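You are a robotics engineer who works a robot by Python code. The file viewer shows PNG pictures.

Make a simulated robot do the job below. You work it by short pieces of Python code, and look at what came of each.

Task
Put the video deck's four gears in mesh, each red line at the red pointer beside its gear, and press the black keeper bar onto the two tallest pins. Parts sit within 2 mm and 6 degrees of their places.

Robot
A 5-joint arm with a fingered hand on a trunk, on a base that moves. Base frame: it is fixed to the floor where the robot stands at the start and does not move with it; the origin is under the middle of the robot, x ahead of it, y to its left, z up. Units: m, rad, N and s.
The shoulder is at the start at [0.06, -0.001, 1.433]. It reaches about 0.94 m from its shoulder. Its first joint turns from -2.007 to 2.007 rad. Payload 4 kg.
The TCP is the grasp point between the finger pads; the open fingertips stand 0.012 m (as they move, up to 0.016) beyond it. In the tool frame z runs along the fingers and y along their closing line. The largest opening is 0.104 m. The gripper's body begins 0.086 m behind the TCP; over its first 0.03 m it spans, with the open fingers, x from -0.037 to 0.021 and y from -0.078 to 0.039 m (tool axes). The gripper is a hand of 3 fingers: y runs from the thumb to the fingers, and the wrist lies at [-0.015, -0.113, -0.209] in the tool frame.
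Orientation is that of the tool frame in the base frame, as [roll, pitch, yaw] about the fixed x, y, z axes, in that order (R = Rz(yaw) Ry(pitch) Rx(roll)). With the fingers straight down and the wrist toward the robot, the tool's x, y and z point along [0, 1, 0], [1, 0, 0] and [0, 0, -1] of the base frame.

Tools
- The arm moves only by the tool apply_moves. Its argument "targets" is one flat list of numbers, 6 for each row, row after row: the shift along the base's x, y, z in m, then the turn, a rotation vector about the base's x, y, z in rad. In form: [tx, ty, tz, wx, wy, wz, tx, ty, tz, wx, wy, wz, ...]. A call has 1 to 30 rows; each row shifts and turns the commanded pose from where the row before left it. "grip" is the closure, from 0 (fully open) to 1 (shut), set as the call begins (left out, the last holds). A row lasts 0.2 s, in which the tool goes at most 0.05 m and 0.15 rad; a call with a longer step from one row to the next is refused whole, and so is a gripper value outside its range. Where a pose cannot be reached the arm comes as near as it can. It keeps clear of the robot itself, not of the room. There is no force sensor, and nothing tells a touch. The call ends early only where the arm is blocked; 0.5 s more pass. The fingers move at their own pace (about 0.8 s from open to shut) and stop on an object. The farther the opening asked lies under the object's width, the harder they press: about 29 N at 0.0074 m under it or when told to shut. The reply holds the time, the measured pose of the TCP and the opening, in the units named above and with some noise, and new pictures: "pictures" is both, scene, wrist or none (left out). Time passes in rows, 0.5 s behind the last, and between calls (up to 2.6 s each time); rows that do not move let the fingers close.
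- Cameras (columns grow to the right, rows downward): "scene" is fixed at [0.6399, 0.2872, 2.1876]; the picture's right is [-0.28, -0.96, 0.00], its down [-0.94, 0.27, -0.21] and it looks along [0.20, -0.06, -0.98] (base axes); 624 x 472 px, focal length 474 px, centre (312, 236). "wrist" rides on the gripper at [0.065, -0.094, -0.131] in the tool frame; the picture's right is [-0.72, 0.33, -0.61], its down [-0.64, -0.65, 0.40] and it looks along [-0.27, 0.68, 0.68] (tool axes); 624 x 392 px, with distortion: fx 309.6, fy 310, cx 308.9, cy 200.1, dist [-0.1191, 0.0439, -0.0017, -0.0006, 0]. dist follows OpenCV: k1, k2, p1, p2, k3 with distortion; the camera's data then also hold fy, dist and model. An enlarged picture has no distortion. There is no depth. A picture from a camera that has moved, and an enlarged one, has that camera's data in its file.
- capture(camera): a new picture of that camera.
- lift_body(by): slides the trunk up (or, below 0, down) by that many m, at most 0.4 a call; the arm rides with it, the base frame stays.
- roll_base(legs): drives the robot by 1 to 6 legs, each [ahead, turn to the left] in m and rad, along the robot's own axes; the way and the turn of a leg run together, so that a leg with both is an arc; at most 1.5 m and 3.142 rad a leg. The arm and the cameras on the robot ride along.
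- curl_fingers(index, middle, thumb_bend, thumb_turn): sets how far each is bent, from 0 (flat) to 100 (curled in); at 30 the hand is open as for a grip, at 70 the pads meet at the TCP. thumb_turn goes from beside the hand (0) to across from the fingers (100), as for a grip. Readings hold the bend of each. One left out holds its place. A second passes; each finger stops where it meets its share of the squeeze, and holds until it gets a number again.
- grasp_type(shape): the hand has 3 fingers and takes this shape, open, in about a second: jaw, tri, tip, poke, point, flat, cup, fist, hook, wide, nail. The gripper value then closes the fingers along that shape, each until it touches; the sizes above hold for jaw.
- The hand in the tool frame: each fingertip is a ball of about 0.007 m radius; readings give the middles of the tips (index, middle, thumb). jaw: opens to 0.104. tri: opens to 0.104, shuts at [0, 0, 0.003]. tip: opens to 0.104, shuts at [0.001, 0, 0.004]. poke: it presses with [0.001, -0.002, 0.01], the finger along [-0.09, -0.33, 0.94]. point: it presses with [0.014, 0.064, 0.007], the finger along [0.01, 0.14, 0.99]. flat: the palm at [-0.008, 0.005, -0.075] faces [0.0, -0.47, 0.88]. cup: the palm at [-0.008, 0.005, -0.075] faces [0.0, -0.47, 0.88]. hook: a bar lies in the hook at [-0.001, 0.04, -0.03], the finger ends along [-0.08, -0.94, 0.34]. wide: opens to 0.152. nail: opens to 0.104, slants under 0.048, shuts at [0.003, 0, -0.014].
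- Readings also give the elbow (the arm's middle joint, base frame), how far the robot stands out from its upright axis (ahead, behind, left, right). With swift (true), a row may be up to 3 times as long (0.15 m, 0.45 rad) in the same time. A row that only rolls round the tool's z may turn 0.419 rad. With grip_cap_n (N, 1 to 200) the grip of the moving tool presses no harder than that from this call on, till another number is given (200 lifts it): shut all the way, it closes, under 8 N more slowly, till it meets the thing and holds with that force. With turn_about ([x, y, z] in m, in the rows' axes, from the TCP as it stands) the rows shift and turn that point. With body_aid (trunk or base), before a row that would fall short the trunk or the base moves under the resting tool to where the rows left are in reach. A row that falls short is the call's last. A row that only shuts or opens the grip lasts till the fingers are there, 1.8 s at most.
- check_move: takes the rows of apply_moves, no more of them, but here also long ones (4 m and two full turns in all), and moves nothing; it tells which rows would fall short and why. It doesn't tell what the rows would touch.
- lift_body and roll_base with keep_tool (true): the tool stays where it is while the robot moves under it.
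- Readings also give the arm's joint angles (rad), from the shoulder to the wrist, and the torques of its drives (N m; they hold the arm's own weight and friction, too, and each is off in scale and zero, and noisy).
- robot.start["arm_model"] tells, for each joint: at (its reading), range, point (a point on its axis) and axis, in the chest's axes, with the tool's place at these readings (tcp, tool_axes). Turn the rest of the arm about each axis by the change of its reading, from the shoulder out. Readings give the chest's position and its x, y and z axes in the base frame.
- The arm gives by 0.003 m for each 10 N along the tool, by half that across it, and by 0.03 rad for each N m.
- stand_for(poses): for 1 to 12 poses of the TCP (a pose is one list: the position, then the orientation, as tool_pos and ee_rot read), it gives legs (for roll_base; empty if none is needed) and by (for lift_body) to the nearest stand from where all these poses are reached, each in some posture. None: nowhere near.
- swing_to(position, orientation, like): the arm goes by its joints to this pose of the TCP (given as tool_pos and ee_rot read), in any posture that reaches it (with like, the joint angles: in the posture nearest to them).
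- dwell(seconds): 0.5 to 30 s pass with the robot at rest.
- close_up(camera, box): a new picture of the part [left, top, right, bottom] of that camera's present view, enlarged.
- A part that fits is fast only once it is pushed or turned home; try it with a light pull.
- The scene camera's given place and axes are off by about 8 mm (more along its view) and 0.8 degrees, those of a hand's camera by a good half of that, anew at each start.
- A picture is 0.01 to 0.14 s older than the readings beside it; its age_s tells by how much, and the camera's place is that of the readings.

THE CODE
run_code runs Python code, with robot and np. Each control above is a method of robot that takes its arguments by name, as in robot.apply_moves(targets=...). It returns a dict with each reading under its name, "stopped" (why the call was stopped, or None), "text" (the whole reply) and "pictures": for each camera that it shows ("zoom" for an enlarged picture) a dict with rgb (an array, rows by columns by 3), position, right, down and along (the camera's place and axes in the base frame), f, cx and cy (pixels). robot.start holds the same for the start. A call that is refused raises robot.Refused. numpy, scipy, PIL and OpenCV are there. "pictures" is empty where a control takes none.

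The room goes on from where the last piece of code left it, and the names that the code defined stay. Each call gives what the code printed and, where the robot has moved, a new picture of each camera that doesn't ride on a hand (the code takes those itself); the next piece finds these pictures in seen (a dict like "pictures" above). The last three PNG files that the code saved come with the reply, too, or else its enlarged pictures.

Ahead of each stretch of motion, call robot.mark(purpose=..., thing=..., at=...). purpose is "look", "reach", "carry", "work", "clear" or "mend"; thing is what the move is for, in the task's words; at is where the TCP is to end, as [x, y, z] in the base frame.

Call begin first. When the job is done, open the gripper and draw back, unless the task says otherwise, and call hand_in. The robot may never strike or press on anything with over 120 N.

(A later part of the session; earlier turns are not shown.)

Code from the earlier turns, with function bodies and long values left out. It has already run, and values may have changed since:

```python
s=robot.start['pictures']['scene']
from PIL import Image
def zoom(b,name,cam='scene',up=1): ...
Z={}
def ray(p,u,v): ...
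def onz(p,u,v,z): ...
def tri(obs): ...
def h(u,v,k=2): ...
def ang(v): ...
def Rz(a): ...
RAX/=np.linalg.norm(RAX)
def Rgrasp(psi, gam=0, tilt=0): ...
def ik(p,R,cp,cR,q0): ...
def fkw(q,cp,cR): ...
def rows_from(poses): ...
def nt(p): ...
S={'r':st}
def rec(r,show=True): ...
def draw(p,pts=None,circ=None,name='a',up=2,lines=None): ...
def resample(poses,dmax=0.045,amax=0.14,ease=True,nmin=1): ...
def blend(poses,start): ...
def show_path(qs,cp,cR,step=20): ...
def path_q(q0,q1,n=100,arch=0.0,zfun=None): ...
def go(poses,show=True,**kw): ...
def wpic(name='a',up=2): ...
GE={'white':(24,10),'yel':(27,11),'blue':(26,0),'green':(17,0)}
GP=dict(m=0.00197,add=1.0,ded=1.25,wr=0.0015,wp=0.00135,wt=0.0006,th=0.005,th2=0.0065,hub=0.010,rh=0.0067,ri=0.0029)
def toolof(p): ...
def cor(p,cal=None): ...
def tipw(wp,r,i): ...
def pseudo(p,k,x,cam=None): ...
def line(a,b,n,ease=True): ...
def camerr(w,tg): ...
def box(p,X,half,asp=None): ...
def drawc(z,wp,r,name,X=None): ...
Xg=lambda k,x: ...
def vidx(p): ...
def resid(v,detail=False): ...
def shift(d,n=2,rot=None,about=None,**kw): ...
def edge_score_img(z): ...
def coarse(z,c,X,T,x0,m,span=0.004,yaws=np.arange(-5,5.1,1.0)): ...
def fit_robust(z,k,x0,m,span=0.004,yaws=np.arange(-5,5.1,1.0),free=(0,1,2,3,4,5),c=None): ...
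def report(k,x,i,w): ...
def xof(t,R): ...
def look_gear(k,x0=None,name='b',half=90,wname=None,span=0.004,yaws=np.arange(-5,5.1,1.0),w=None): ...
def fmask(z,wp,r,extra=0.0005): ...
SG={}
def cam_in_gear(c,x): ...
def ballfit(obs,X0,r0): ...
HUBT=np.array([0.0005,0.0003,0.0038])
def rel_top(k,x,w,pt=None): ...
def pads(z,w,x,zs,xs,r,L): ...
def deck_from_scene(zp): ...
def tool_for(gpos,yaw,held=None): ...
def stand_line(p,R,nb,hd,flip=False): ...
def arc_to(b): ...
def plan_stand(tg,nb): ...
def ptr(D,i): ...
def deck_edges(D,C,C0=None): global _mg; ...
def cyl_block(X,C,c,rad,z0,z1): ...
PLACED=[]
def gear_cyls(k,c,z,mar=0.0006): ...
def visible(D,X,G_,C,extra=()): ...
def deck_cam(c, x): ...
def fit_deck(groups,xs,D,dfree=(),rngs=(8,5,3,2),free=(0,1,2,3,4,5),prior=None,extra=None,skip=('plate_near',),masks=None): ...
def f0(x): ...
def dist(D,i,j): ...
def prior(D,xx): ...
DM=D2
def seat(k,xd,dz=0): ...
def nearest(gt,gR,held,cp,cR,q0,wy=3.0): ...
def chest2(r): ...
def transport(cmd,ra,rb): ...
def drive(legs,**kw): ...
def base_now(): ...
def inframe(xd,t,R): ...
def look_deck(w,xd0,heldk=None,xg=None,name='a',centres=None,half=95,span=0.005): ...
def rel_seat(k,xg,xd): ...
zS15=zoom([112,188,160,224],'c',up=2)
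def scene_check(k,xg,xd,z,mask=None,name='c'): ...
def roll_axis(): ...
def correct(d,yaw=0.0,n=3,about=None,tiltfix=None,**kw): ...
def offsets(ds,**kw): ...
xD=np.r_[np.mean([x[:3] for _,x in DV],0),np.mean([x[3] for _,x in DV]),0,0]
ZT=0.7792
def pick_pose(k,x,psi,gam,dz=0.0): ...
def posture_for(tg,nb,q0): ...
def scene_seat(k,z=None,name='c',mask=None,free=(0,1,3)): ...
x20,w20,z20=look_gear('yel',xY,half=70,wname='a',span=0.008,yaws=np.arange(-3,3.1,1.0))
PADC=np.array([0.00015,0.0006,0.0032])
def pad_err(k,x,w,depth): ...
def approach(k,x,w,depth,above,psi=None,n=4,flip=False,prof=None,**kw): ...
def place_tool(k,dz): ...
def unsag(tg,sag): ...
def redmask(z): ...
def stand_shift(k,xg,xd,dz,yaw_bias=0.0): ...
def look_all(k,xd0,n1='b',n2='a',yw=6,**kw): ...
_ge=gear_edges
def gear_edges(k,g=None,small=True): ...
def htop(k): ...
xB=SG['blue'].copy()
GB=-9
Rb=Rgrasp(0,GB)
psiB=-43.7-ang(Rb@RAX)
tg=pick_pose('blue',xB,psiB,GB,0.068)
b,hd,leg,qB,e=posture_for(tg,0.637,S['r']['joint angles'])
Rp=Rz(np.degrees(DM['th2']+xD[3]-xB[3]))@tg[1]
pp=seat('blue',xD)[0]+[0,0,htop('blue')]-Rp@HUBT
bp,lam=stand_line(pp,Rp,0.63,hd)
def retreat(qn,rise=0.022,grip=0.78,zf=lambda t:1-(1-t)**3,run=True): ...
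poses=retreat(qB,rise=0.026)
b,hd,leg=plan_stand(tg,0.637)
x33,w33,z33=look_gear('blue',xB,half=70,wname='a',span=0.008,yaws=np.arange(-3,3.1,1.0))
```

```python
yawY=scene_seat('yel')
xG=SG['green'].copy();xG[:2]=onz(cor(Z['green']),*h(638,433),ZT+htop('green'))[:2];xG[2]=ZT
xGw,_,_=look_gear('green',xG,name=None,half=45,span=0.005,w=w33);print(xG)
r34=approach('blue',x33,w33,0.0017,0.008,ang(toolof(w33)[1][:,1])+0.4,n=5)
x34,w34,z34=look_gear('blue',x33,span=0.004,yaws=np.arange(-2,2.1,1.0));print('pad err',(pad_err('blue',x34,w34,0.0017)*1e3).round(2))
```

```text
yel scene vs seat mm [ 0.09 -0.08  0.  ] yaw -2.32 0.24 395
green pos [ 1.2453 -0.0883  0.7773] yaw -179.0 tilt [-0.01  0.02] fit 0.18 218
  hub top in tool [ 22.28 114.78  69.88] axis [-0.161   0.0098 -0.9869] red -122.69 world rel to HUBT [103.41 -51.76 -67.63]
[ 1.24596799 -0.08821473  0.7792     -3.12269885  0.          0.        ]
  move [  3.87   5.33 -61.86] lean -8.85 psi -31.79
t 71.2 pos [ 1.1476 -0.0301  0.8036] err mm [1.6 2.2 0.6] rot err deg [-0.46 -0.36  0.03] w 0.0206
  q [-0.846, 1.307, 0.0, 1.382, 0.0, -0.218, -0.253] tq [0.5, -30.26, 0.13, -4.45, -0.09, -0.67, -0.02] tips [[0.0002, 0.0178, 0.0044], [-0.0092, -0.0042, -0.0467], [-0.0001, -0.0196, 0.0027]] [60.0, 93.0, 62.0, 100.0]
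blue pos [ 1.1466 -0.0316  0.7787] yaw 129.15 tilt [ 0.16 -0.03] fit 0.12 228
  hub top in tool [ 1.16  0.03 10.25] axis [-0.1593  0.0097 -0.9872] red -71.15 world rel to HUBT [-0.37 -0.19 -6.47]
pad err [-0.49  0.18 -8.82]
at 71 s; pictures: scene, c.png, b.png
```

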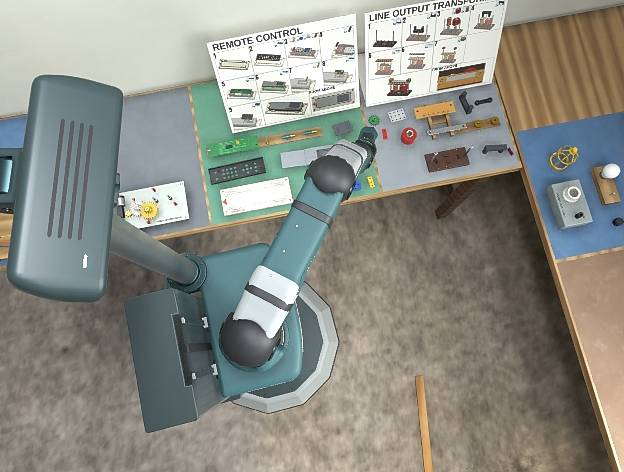

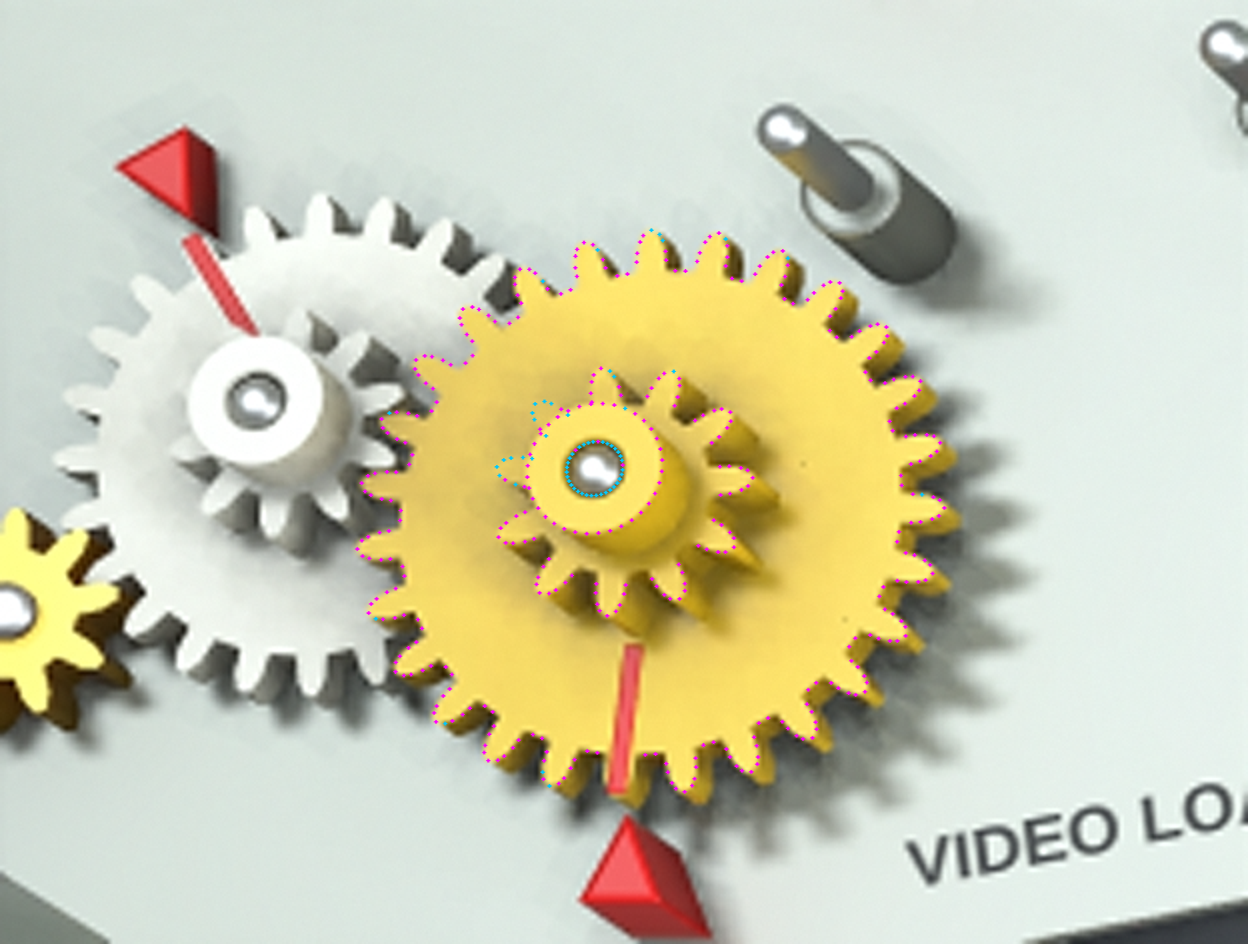

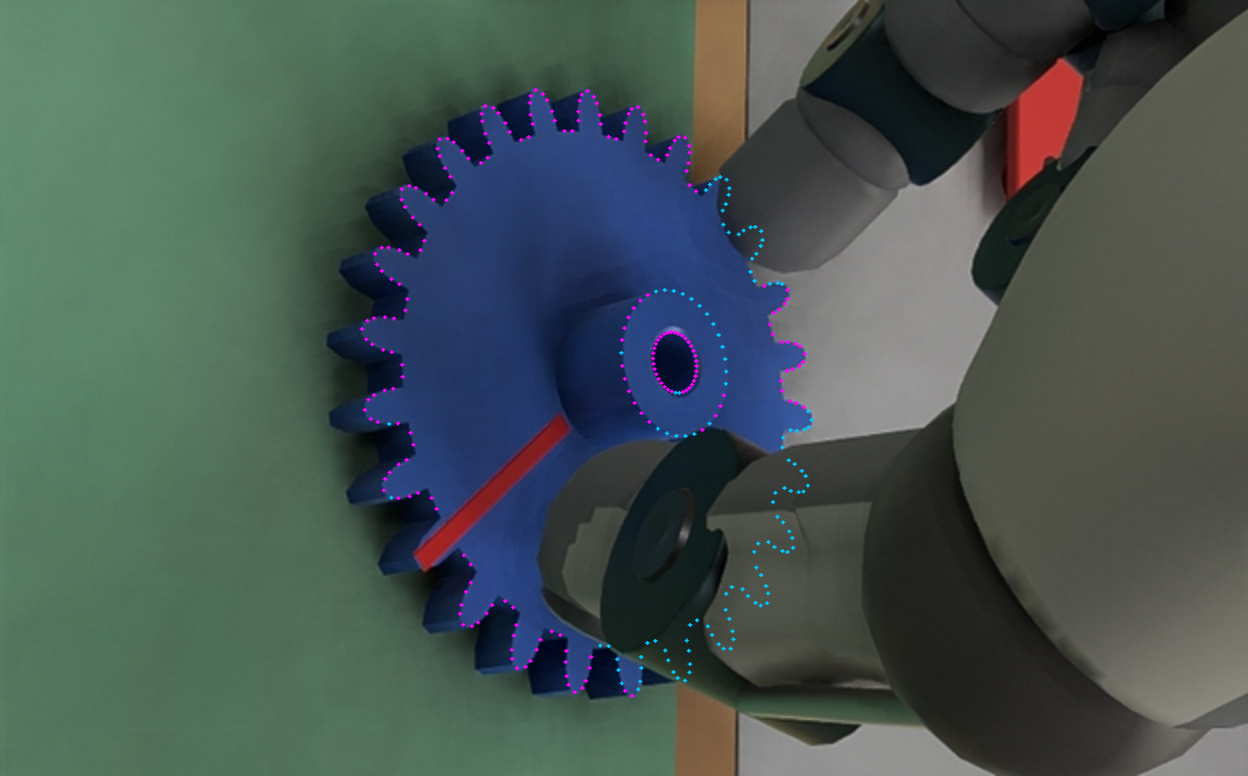

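```python
r35=offsets([[-0.2,0.1,-3],[-0.4,0.2,-7],[-0.4,0.2,-8.9]],grip=0.845)
x35,w35,z35=look_gear('blue',x34,span=0.004,yaws=np.arange(-2,2.1,1.0));print('pad err',(pad_err('blue',x35,w35,0.0017)*1e3).round(2))
```

```text
t 72.3 pos [ 1.1471 -0.0316  0.7981] err mm [1.5 0.5 4. ] rot err deg [-0.36 -0.42  0.15] w 0.0176
  q [-0.846, 1.326, 0.0, 1.365, 0.0, -0.222, -0.251] tq [0.01, -25.05, 0.21, -2.44, -0.08, -0.12, -0.01] tips [[0.0008, 0.0141, 0.0044], [-0.0092, -0.0042, -0.0467], [0.0007, -0.0152, 0.0029]] [64.0, 93.0, 63.0, 100.0]
blue pos [ 1.1469 -0.0306  0.7806] yaw 129.23 tilt [ 0.1  -0.08] fit 0.12 218
  hub top in tool [-0.63 -0.33  4.01] axis [-0.1583  0.0109 -0.9873] red -71.27 world rel to HUBT [-1.14 -0.65 -0.04]
pad err [-1.25 -0.28 -2.39]
at 72 s; pictures: scene, b.png
```

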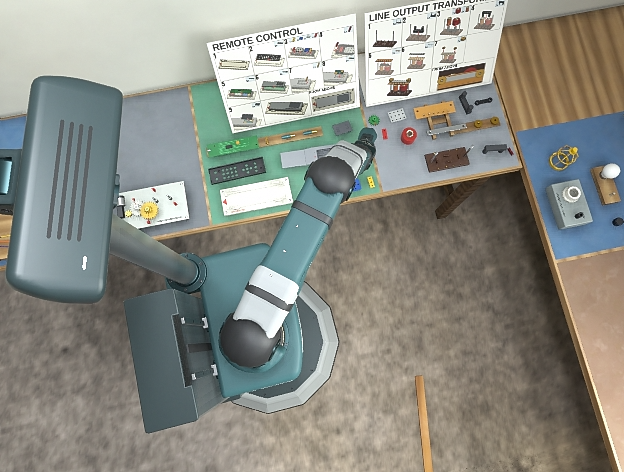

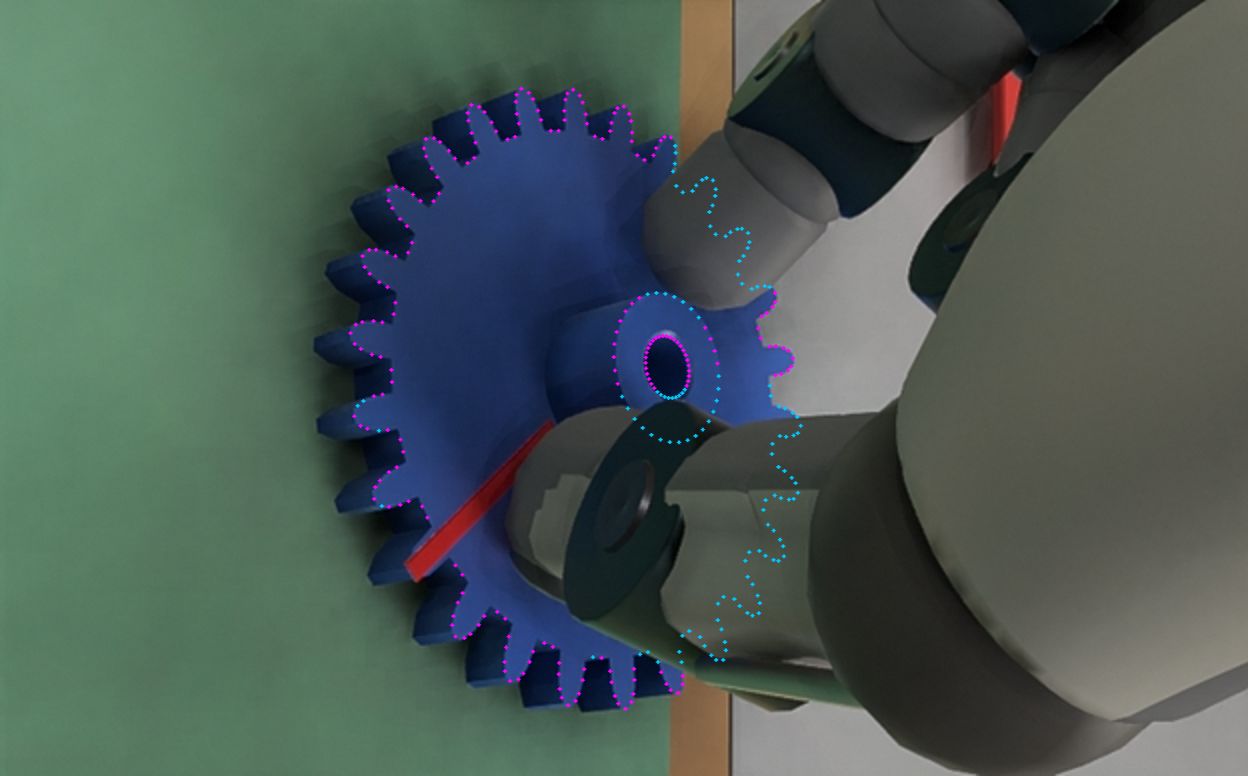

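```python
def bright(z,name,g=1.8): Image.fromarray(np.clip(z['rgb'].astype(float)*g,0,255).astype(np.uint8)).resize((z['rgb'].shape[1]*2,z['rgb'].shape[0]*2),Image.BICUBIC).save(name+'.png')
zt35=zoom([262,250,342,310],None,cam='wrist');bright(zt35,'a',2.2)
zi35=zoom([280,215,360,275],None,cam='wrist');bright(zi35,'b',2.2)
Image.fromarray(zS15['rgb'][190:330,200:340]).resize((1120,1120),Image.BICUBIC).save('c.png')
```

```text
at 72 s; pictures: a.png, b.png, c.png
```

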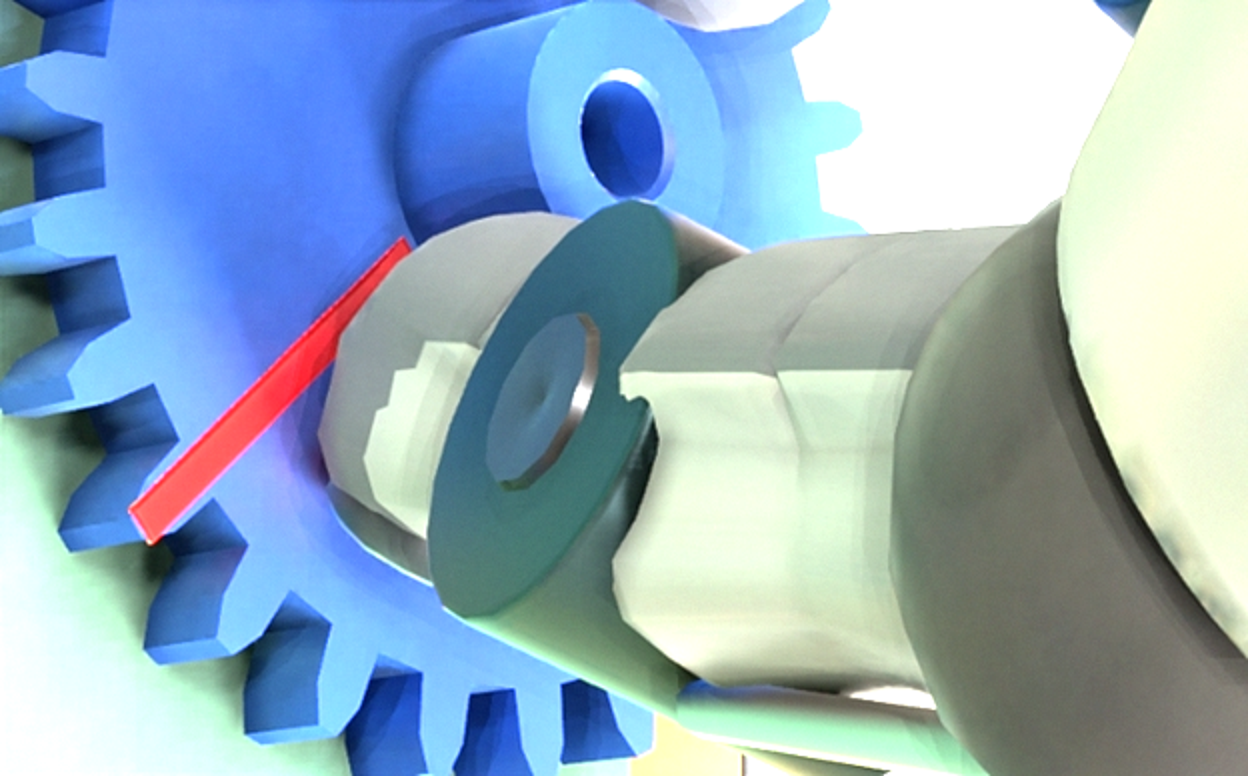

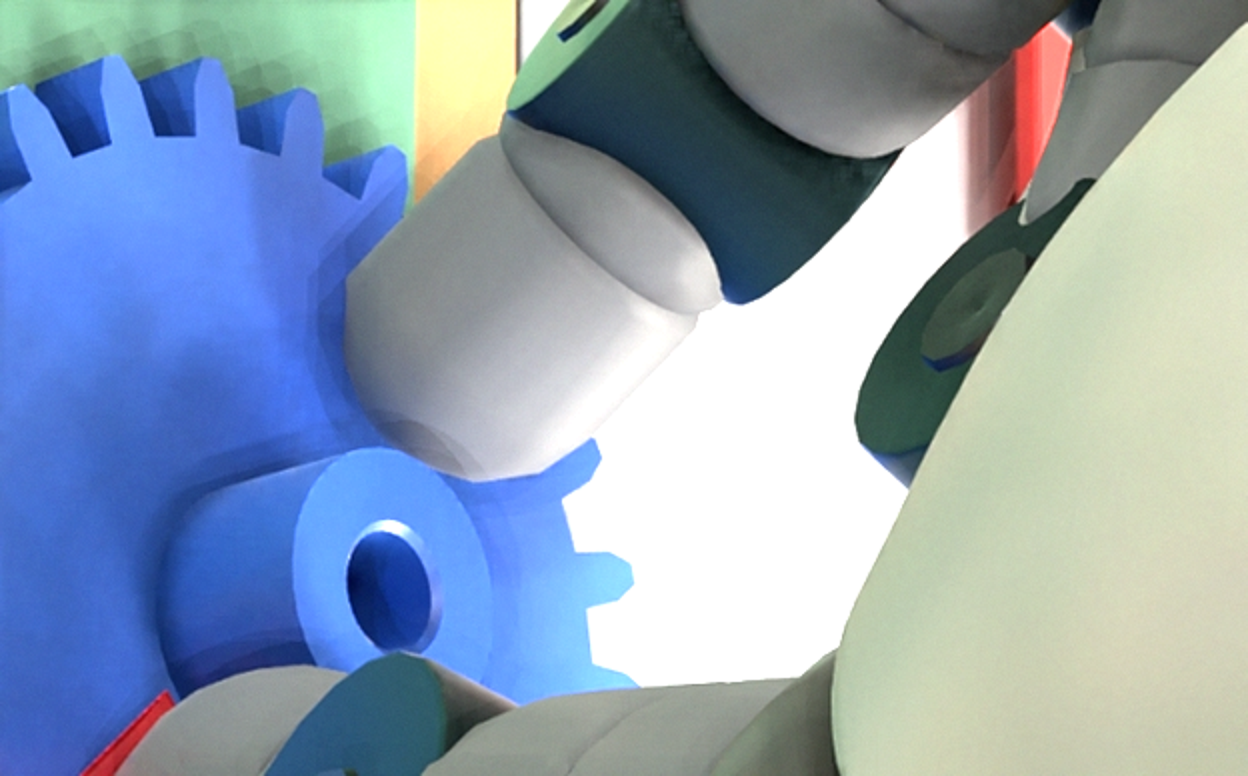

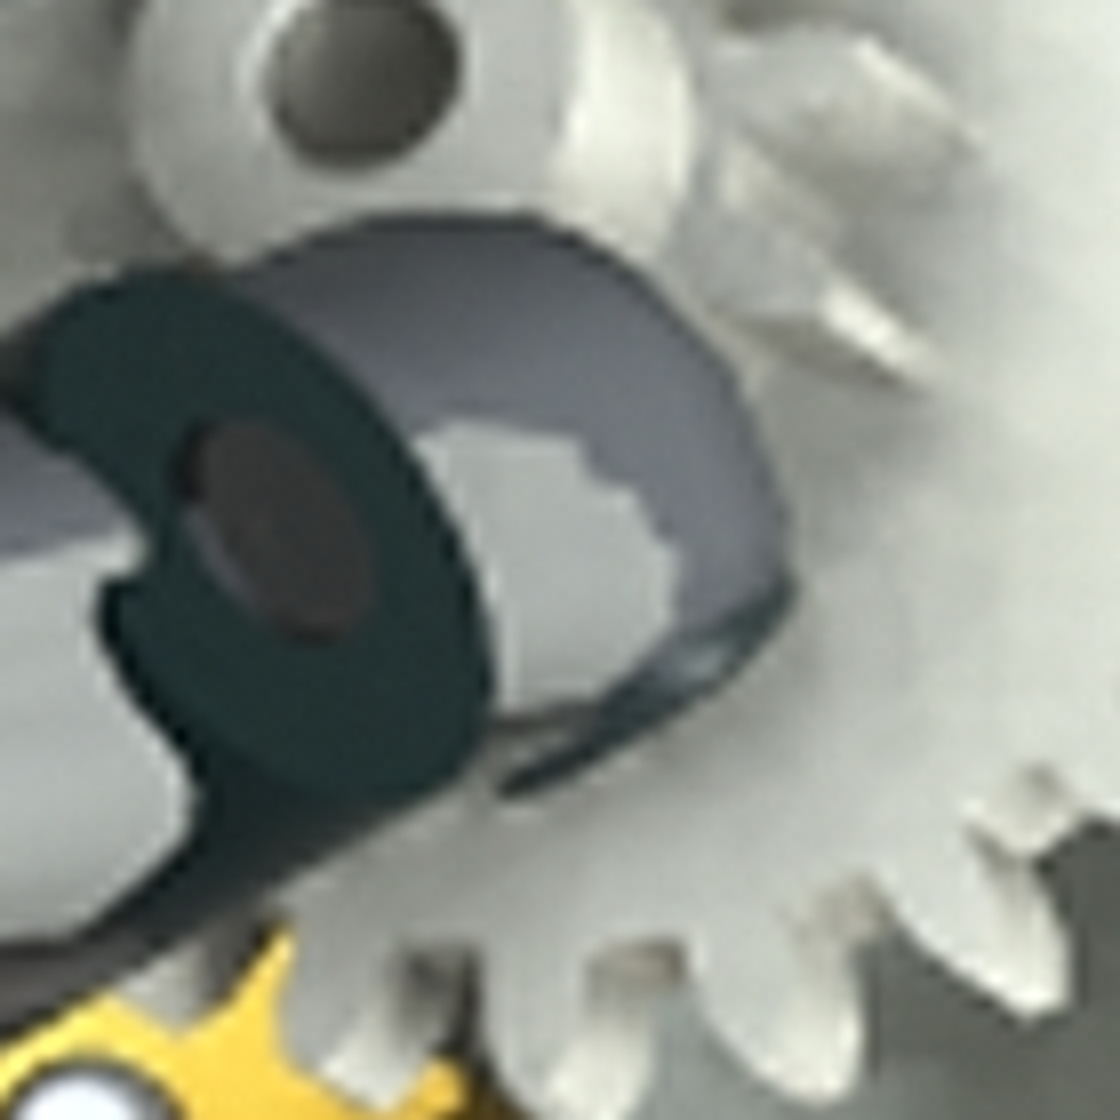

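```python
r36=offsets([[-0.3,-0.1,1.8],[-1.1,-0.7,2.3]])
x36,w36,z36=look_gear('blue',x35,span=0.003,yaws=np.arange(-2,2.1,1.0));print('pad err',(pad_err('blue',x36,w36,0.0)*1e3).round(2))
```

```text
t 73.2 pos [ 1.1471 -0.0307  0.7982] err mm [2.6 2.1 1.8] rot err deg [-0.45 -0.36  0.15] w 0.0163
  q [-0.846, 1.321, 0.0, 1.37, 0.0, -0.222, -0.253] tq [0.75, -27.27, 0.19, -3.55, -0.14, -0.2, -0.05] tips [[0.0002, 0.0154, 0.0039], [-0.0101, -0.0032, -0.0473], [0.0005, -0.0163, 0.0031]] [64.0, 93.0, 64.0, 100.0]
blue pos [ 1.1464 -0.0299  0.7785] yaw 129.45 tilt [ 0.13 -0.04] fit 0.12 222
  hub top in tool [-0.19 -0.17  4.57] axis [-0.159   0.0106 -0.9872] red -71.33 world rel to HUBT [-0.82 -0.44 -0.66]
pad err [-0.93 -0.07 -1.31]
at 73 s; pictures: scene, b.png
```

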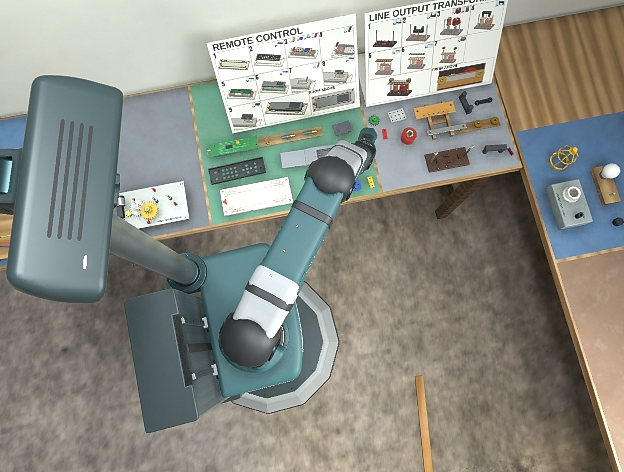

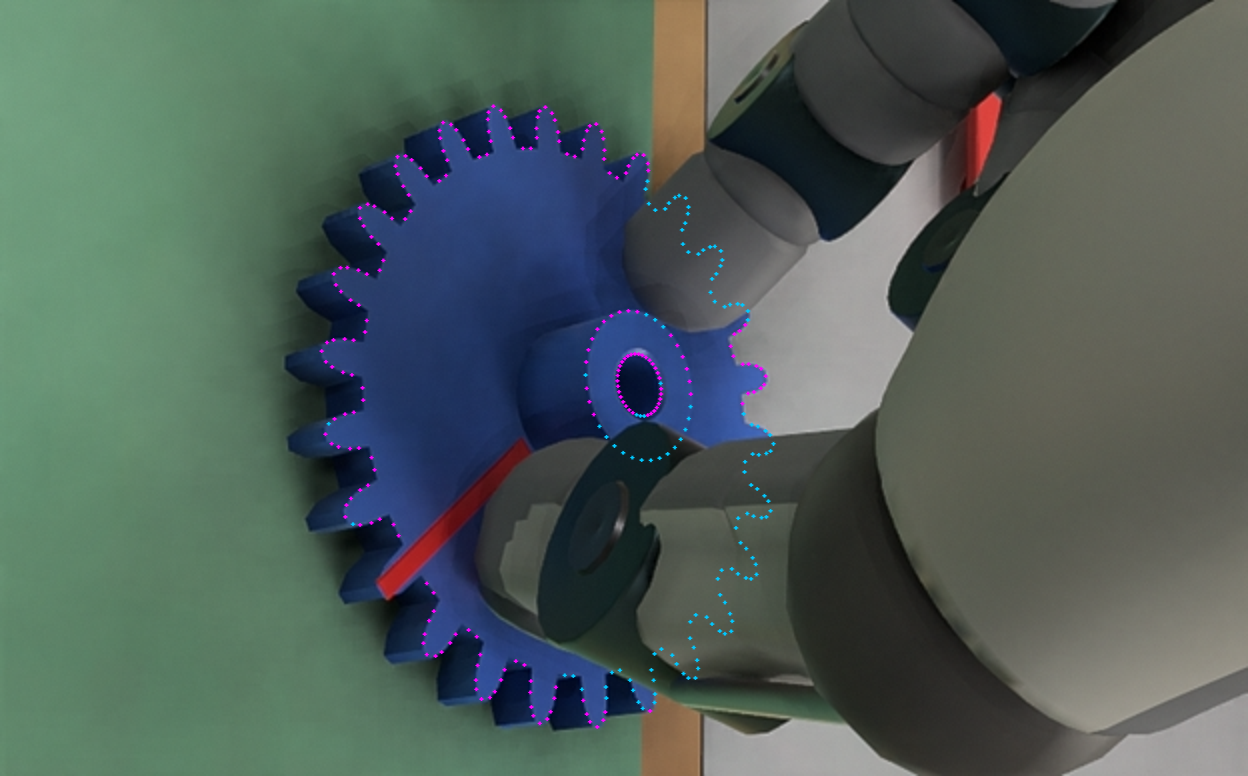

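```python
robot.mark(purpose='mend',thing='blue gear',at=[1.146,-0.031,0.785])
r=offsets([[0,0,5],[0,0,14],[0,0,20]],show=False)
r37=rec(robot.grasp_type(shape='nail'),False);print(r37['fingertips'],r37['bend'],r37['width'])
r38=offsets([[0,0,-2],[0,0,-5],[0,0,-7]],grip=0.76)
x38,w38,z38=look_gear('blue',x36,span=0.004,yaws=np.arange(-2,2.1,1.0),wname='a',name=None)
z38b=zoom([225,190,385,300],None,cam='wrist');c=cor(z38b);c['rgb']=np.clip(z38b['rgb'].astype(float)*1.5,0,255).astype(np.uint8);draw(c,circ=[(tipw(w38,r38,i),[0.007,0.007,0.008][i]) for i in (0,2)],name='b')
```

```text
[[-0.0001, 0.0527, 0.0035], [-0.0101, -0.0032, -0.0473], [0.0, -0.0585, 0.0027]] [33.0, 93.0, 34.0, 98.0] 0.0946
t 76.4 pos [ 1.1456 -0.0324  0.8095] err mm [1.1 0.4 0.1] rot err deg [-0.43 -0.31  0.02] w 0.0413
  q [-0.843, 1.292, 0.0, 1.393, 0.0, -0.215, -0.255] tq [-0.2, -29.92, 0.3, -4.46, -0.1, -0.64, -0.03] tips [[0.0024, 0.0267, -0.0141], [-0.0101, -0.0032, -0.0473], [0.0015, -0.0246, -0.0151]] [65.0, 93.0, 44.0, 100.0]
blue pos [ 1.1442 -0.03    0.7791] yaw 129.3 tilt [ 0.11 -0.06] fit 0.13 277
  hub top in tool [ 3.5  -0.31 15.15] axis [-0.1606  0.009  -0.987 ] red -71.36 world rel to HUBT [  0.18   1.26 -11.69]
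at 77 s; pictures: scene, a.png, b.png
```

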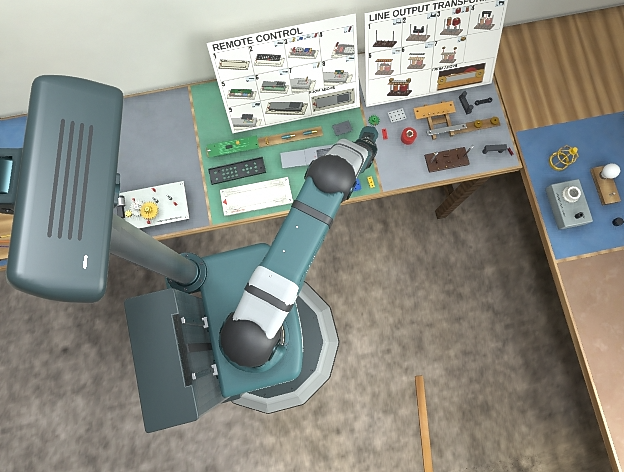

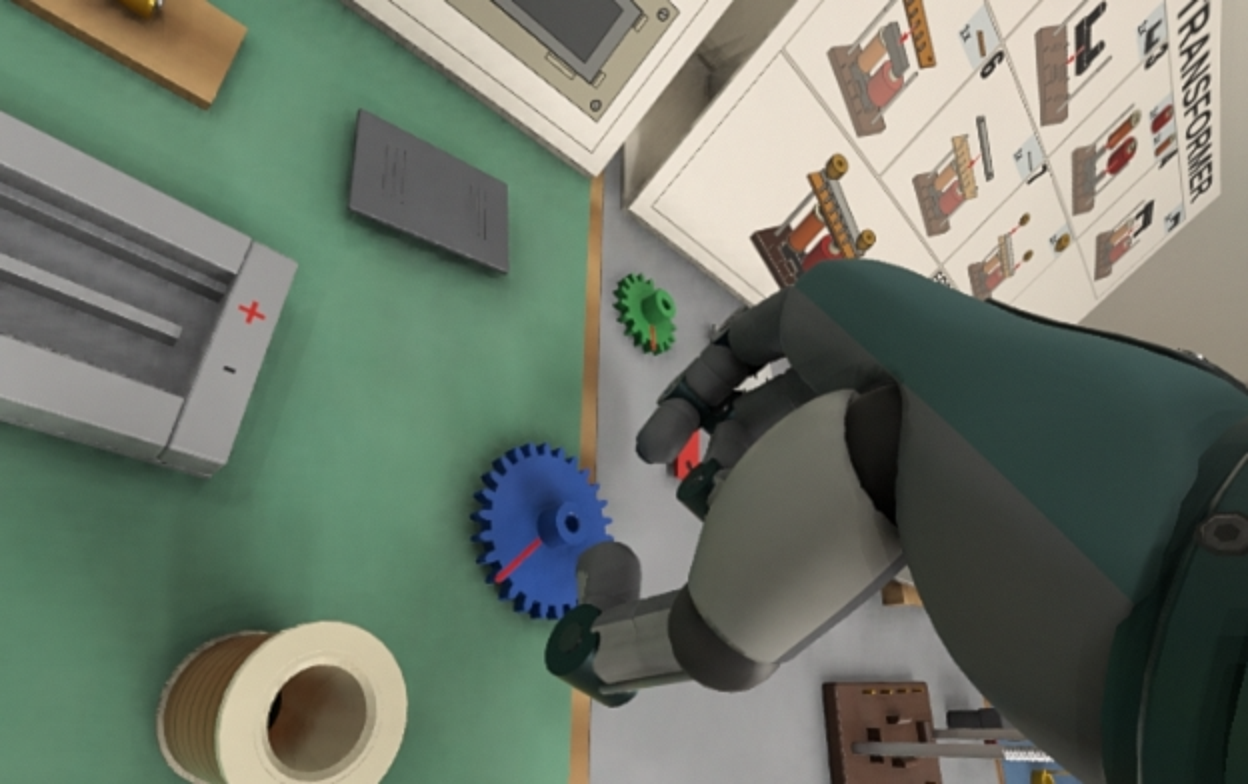

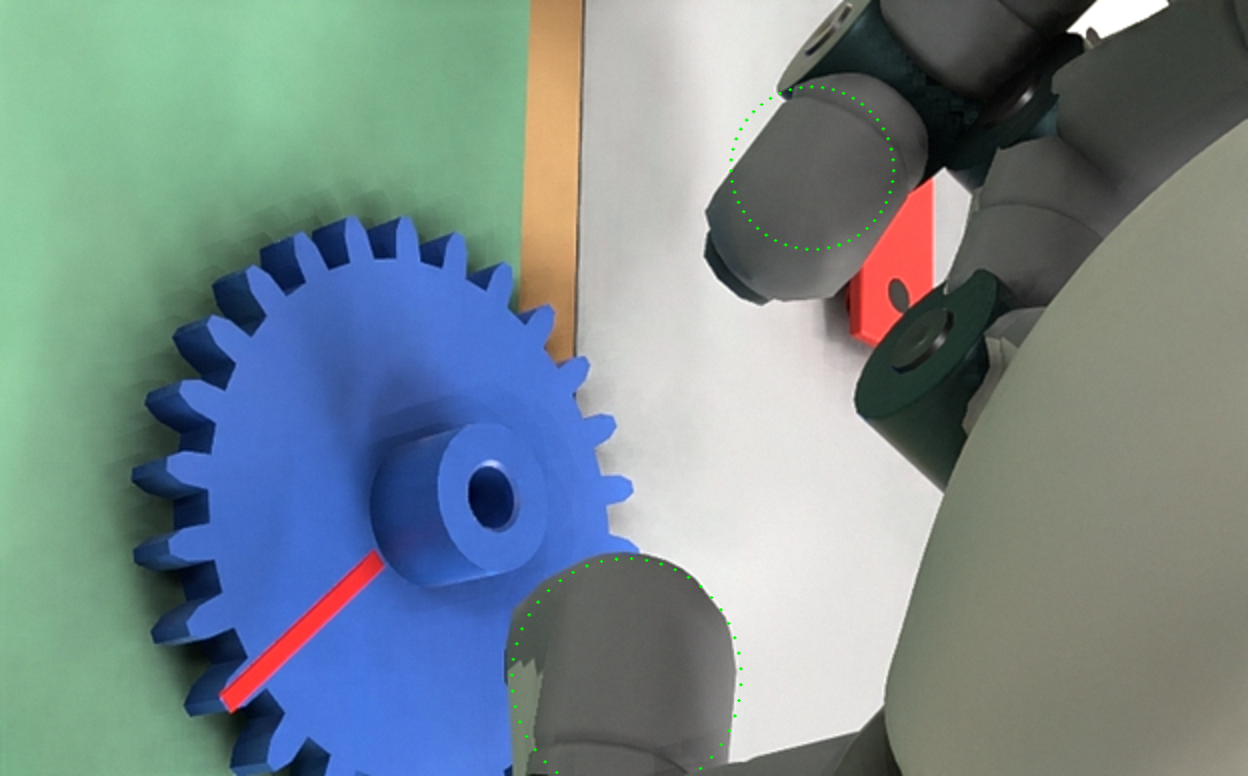

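```python
def cam_tool(z,w):
    t,R=toolof(w);c=cor(z);o=dict(c);o['position']=R.T@(c['position']-t)
    for k in('right','down','along'): o[k]=R.T@c[k]
    return o
def on_x(c,uv,x):
    o,d=ray(c,*h(*uv));return ((o+d*(x-o[0])/d[0])*1e3).round(1)
w38b=wpic(None)
zt=zoom([255,255,365,360],None,cam='wrist');bright(zt,'a',2.0)
zi=zoom([295,160,395,240],None,cam='wrist');bright(zi,'b',2.5)
c=cam_tool(zt35,w35);print('tip mode thumb cap',on_x(c,(540,400),0.0105),r35['fingertips'])
c=cam_tool(z35,w35);print('tip mode index cap',on_x(c,(770,62),0.009))
c=cam_tool(w38,w38);print('nail thumb cap',on_x(c,(570,642),0.0115),'index cap',on_x(cam_tool(z38b,w38),(824,36),0.0105))
print(r38['text'])
```

```text
tip mode thumb cap [ 10.5 -28.9 -20.7] [[0.0008, 0.0141, 0.0044], [-0.0092, -0.0042, -0.0467], [0.0007, -0.0152, 0.0029]]
tip mode index cap [  9.  22. -10.]
nail thumb cap [ 11.5 -50.6 -28. ] index cap [ 10.5  31.  -22.3]
t: 76.4
tool_pos: [1.1456, -0.0324, 0.8095]
ee_rot: [3.133, 0.158, 1.015]
width: 0.0413
shape: nail
bend: [65.0, 93.0, 44.0, 100.0]
fingertips: [[0.0024, 0.0267, -0.0141], [-0.0101, -0.0032, -0.0473], [0.0015, -0.0246, -0.0151]]
joint angles: [-0.843, 1.292, 0.0, 1.393, 0.0, -0.215, -0.255]
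joint torques: [-0.2, -29.92, 0.3, -4.46, -0.1, -0.64, -0.03]
elbow: [0.9178, 0.1747, 1.3204]
joints allow a turn about the tool's z of: [0.0, 0.0]
trunk travel left (down, up): [-0.775, 0.215]
robot x, y, heading: [0.672, 0.4672, -1.602]
stands out: [0.519, 0.286, 0.55, 0.326]
chest position: [0.6761, 0.4643, 1.2615]
chest axes: [[-0.0288, -0.9996, 0.0], [0.9996, -0.0288, -0.0003], [0.0003, -0.0001, 1.0]]
at 77 s; pictures: a.png, b.png
```

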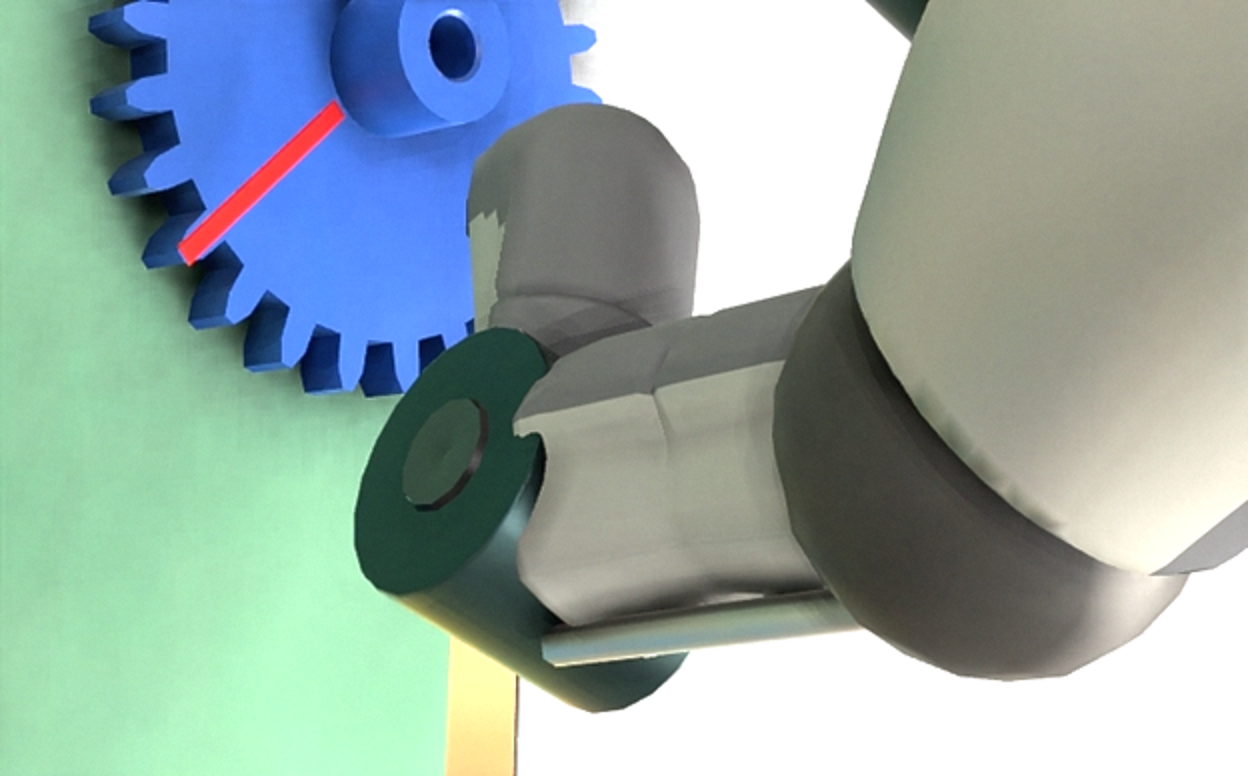

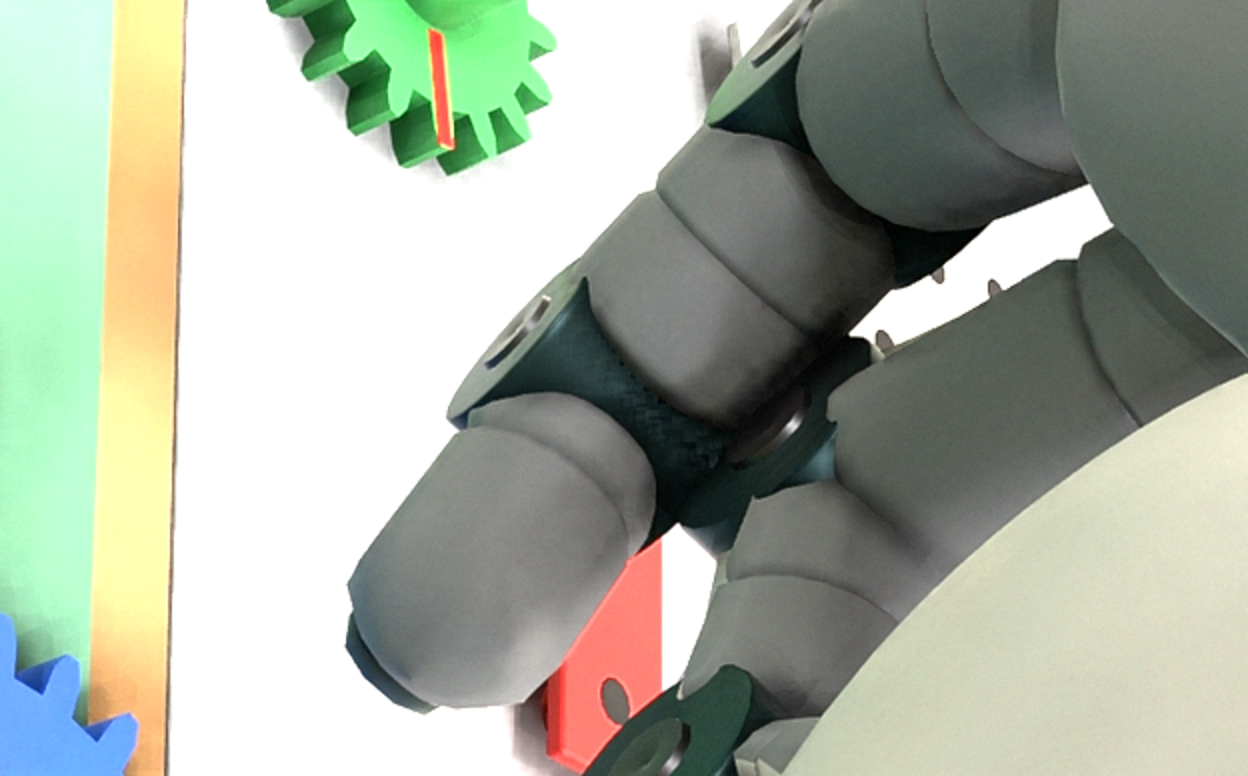

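```python
PADN=np.array([0.0023,0.0005,-0.0145]);PADT=PADC.copy();PADC=PADN
def fmask_nail(z,wp,r,extra=0.0005):
    c=cor(z);t,R=toolof(wp);tp=np.array(r['fingertips']);j=tp[2]+[0,-0.026,-0.013]
    caps=[(tp[0],tp[0]+[0,0.015,-0.009],0.0078),(tp[0]+[0,0.015,-0.009],tp[0]+[0,0.025,-0.03],0.009),(tp[2],j,0.0088),(j-[0.008,0,0],j+[0.006,0,0],0.0095),(j,np.array([-0.002,-0.036,-0.06]),0.011),(np.array([-0.003,-0.032,-0.06]),np.array([-0.003,-0.028,-0.09]),0.015)]
    def m(uv):
        d=c['along']+np.outer((uv[:,0]-c['cx'])/c['f'],c['right'])+np.outer((uv[:,1]-c['cy'])/c['f'],c['down']);d/=np.linalg.norm(d,axis=1)[:,None]
        ok=np.ones(len(uv),bool)
        for a,b,rad in caps:
            for f in np.linspace(0,1,7):
                X=t+R@(a+(b-a)*f);ok&=np.linalg.norm(np.cross(X-c['position'],d),axis=1)>rad+extra
        return ok
    return m
fmask_tip=fmask
def fmask(z,wp,r,extra=0.0005): return (fmask_nail if r.get('shape')=='nail' else fmask_tip)(z,wp,r,extra)
robot.mark(purpose='reach',thing='blue gear',at=[1.144,-0.033,0.78])
d=pad_err('blue',x38,w38,0.0)+[0,0,0.0045];print(d)
p,R=S['cmd'];r39=go(line((p,R),(p+d,R),3),grip=0.80)
x39,w39,z39=look_gear('blue',x38,span=0.004,yaws=np.arange(-2,2.1,1.0));print('pad err',(pad_err('blue',x39,w39,0.0)*1e3).round(2))
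c=cor(z39);c['rgb']=np.clip(z39['rgb'].astype(float)*1.5,0,255).astype(np.uint8);draw(c,circ=[(tipw(w39,r39,i),[0.007,0.007,0.008][i]) for i in (0,2)],name='a')
```

```text
[-0.00231826 -0.00269585 -0.02497259]
t 77.9 pos [ 1.144  -0.0351  0.7833] err mm [ 1.8  0.4 -1.1] rot err deg [-0.47 -0.28  0.02] w 0.0216
  q [-0.84, 1.358, 0.0, 1.337, 0.0, -0.225, -0.258] tq [-0.05, -28.94, -0.08, -4.97, -0.07, -0.65, -0.02] tips [[0.0029, 0.0175, -0.014], [-0.0092, -0.0045, -0.0472], [0.003, -0.0183, -0.0151]] [72.0, 93.0, 50.0, 100.0]
blue pos [ 1.1459 -0.0309  0.7791] yaw 129.42 tilt [ 0.13 -0.23] fit 0.13 217
  hub top in tool [ 2.48  0.62 -9.04] axis [-0.1624  0.006  -0.9867] red -71.45 world rel to HUBT [ 2.28  3.28 12.36]
pad err [-0.22 -0.67 -5.42]
at 78 s; pictures: scene, b.png, a.png
```

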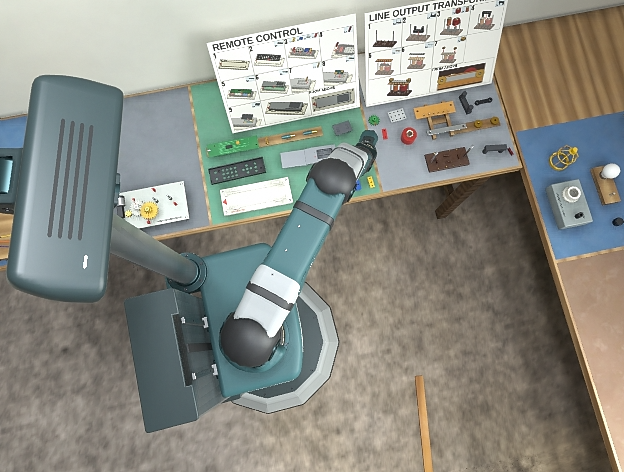

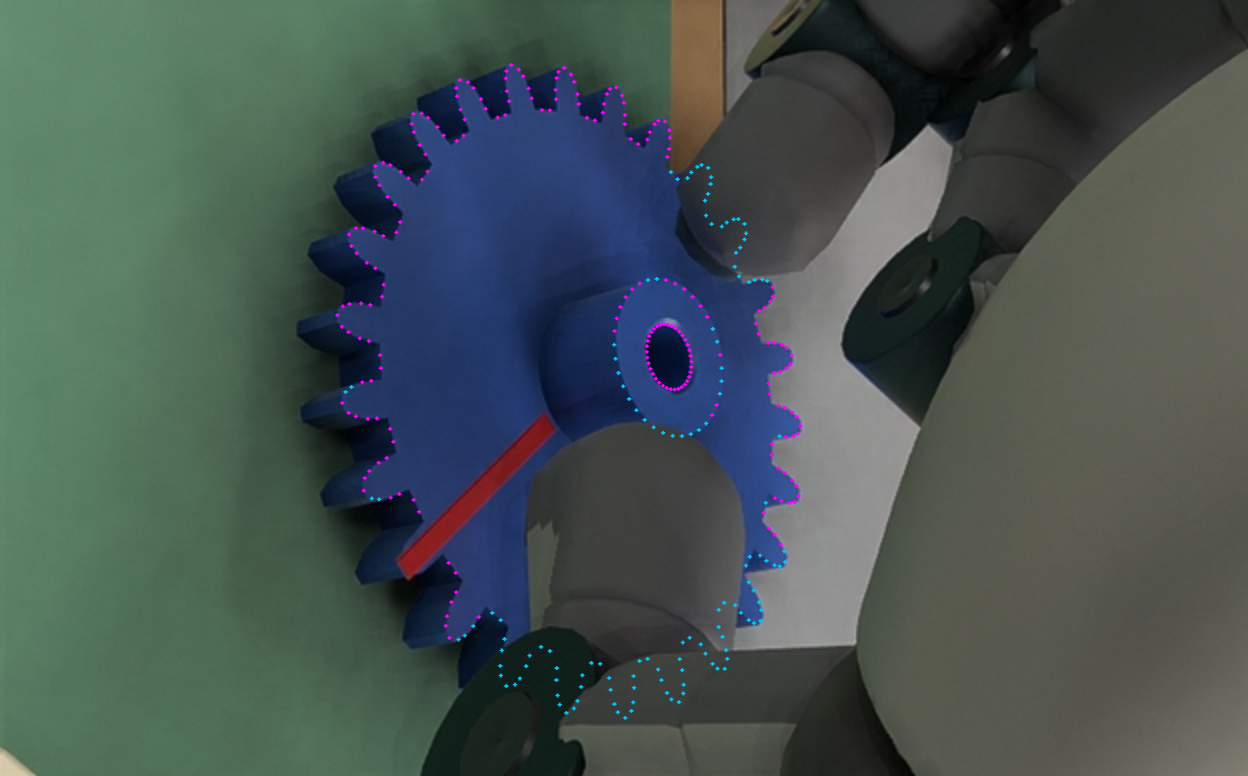

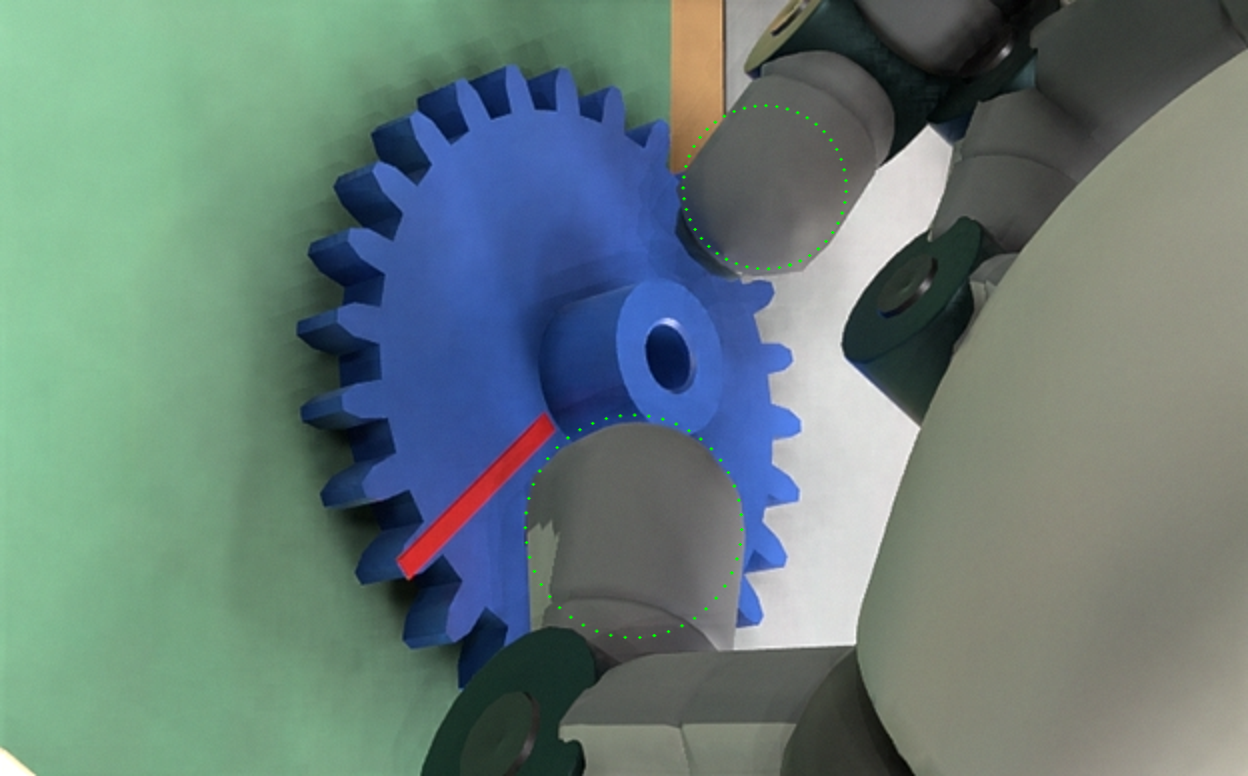

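```python
PADN=np.array([0.003,0.0003,-0.0145]);PADC=PADN
r40=offsets([[-0.7,-1.4,-1.5],[-0.7,-1.4,-4.5],[-0.7,-1.4,-6.6]])
x40,w40,z40=look_gear('blue',x39,span=0.003,yaws=np.arange(-2,2.1,1.0));print('pad err',(pad_err('blue',x40,w40,0.0)*1e3).round(2))
```

```text
t 78.8 pos [ 1.143  -0.0341  0.7792] err mm [1.5 2.8 1.4] rot err deg [-0.57 -0.22  0.03] w 0.0209
  q [-0.838, 1.375, 0.0, 1.321, 0.0, -0.227, -0.26] tq [0.01, -27.46, 0.14, -3.62, -0.04, -0.35, -0.05] tips [[0.0029, 0.0175, -0.014], [-0.0092, -0.0045, -0.0472], [0.0036, -0.0177, -0.0154]] [72.0, 93.0, 50.0, 100.0]
blue pos [ 1.1463 -0.031   0.779 ] yaw 129.33 tilt [ 0.11 -0.18] fit 0.15 202
  hub top in tool [  2.68   0.74 -14.95] axis [-0.163   0.0071 -0.9866] red -71.49 world rel to HUBT [ 2.96  4.22 18.16]
pad err [ 0.24 -0.44  0.5 ]
at 79 s; pictures: scene, b.png
```

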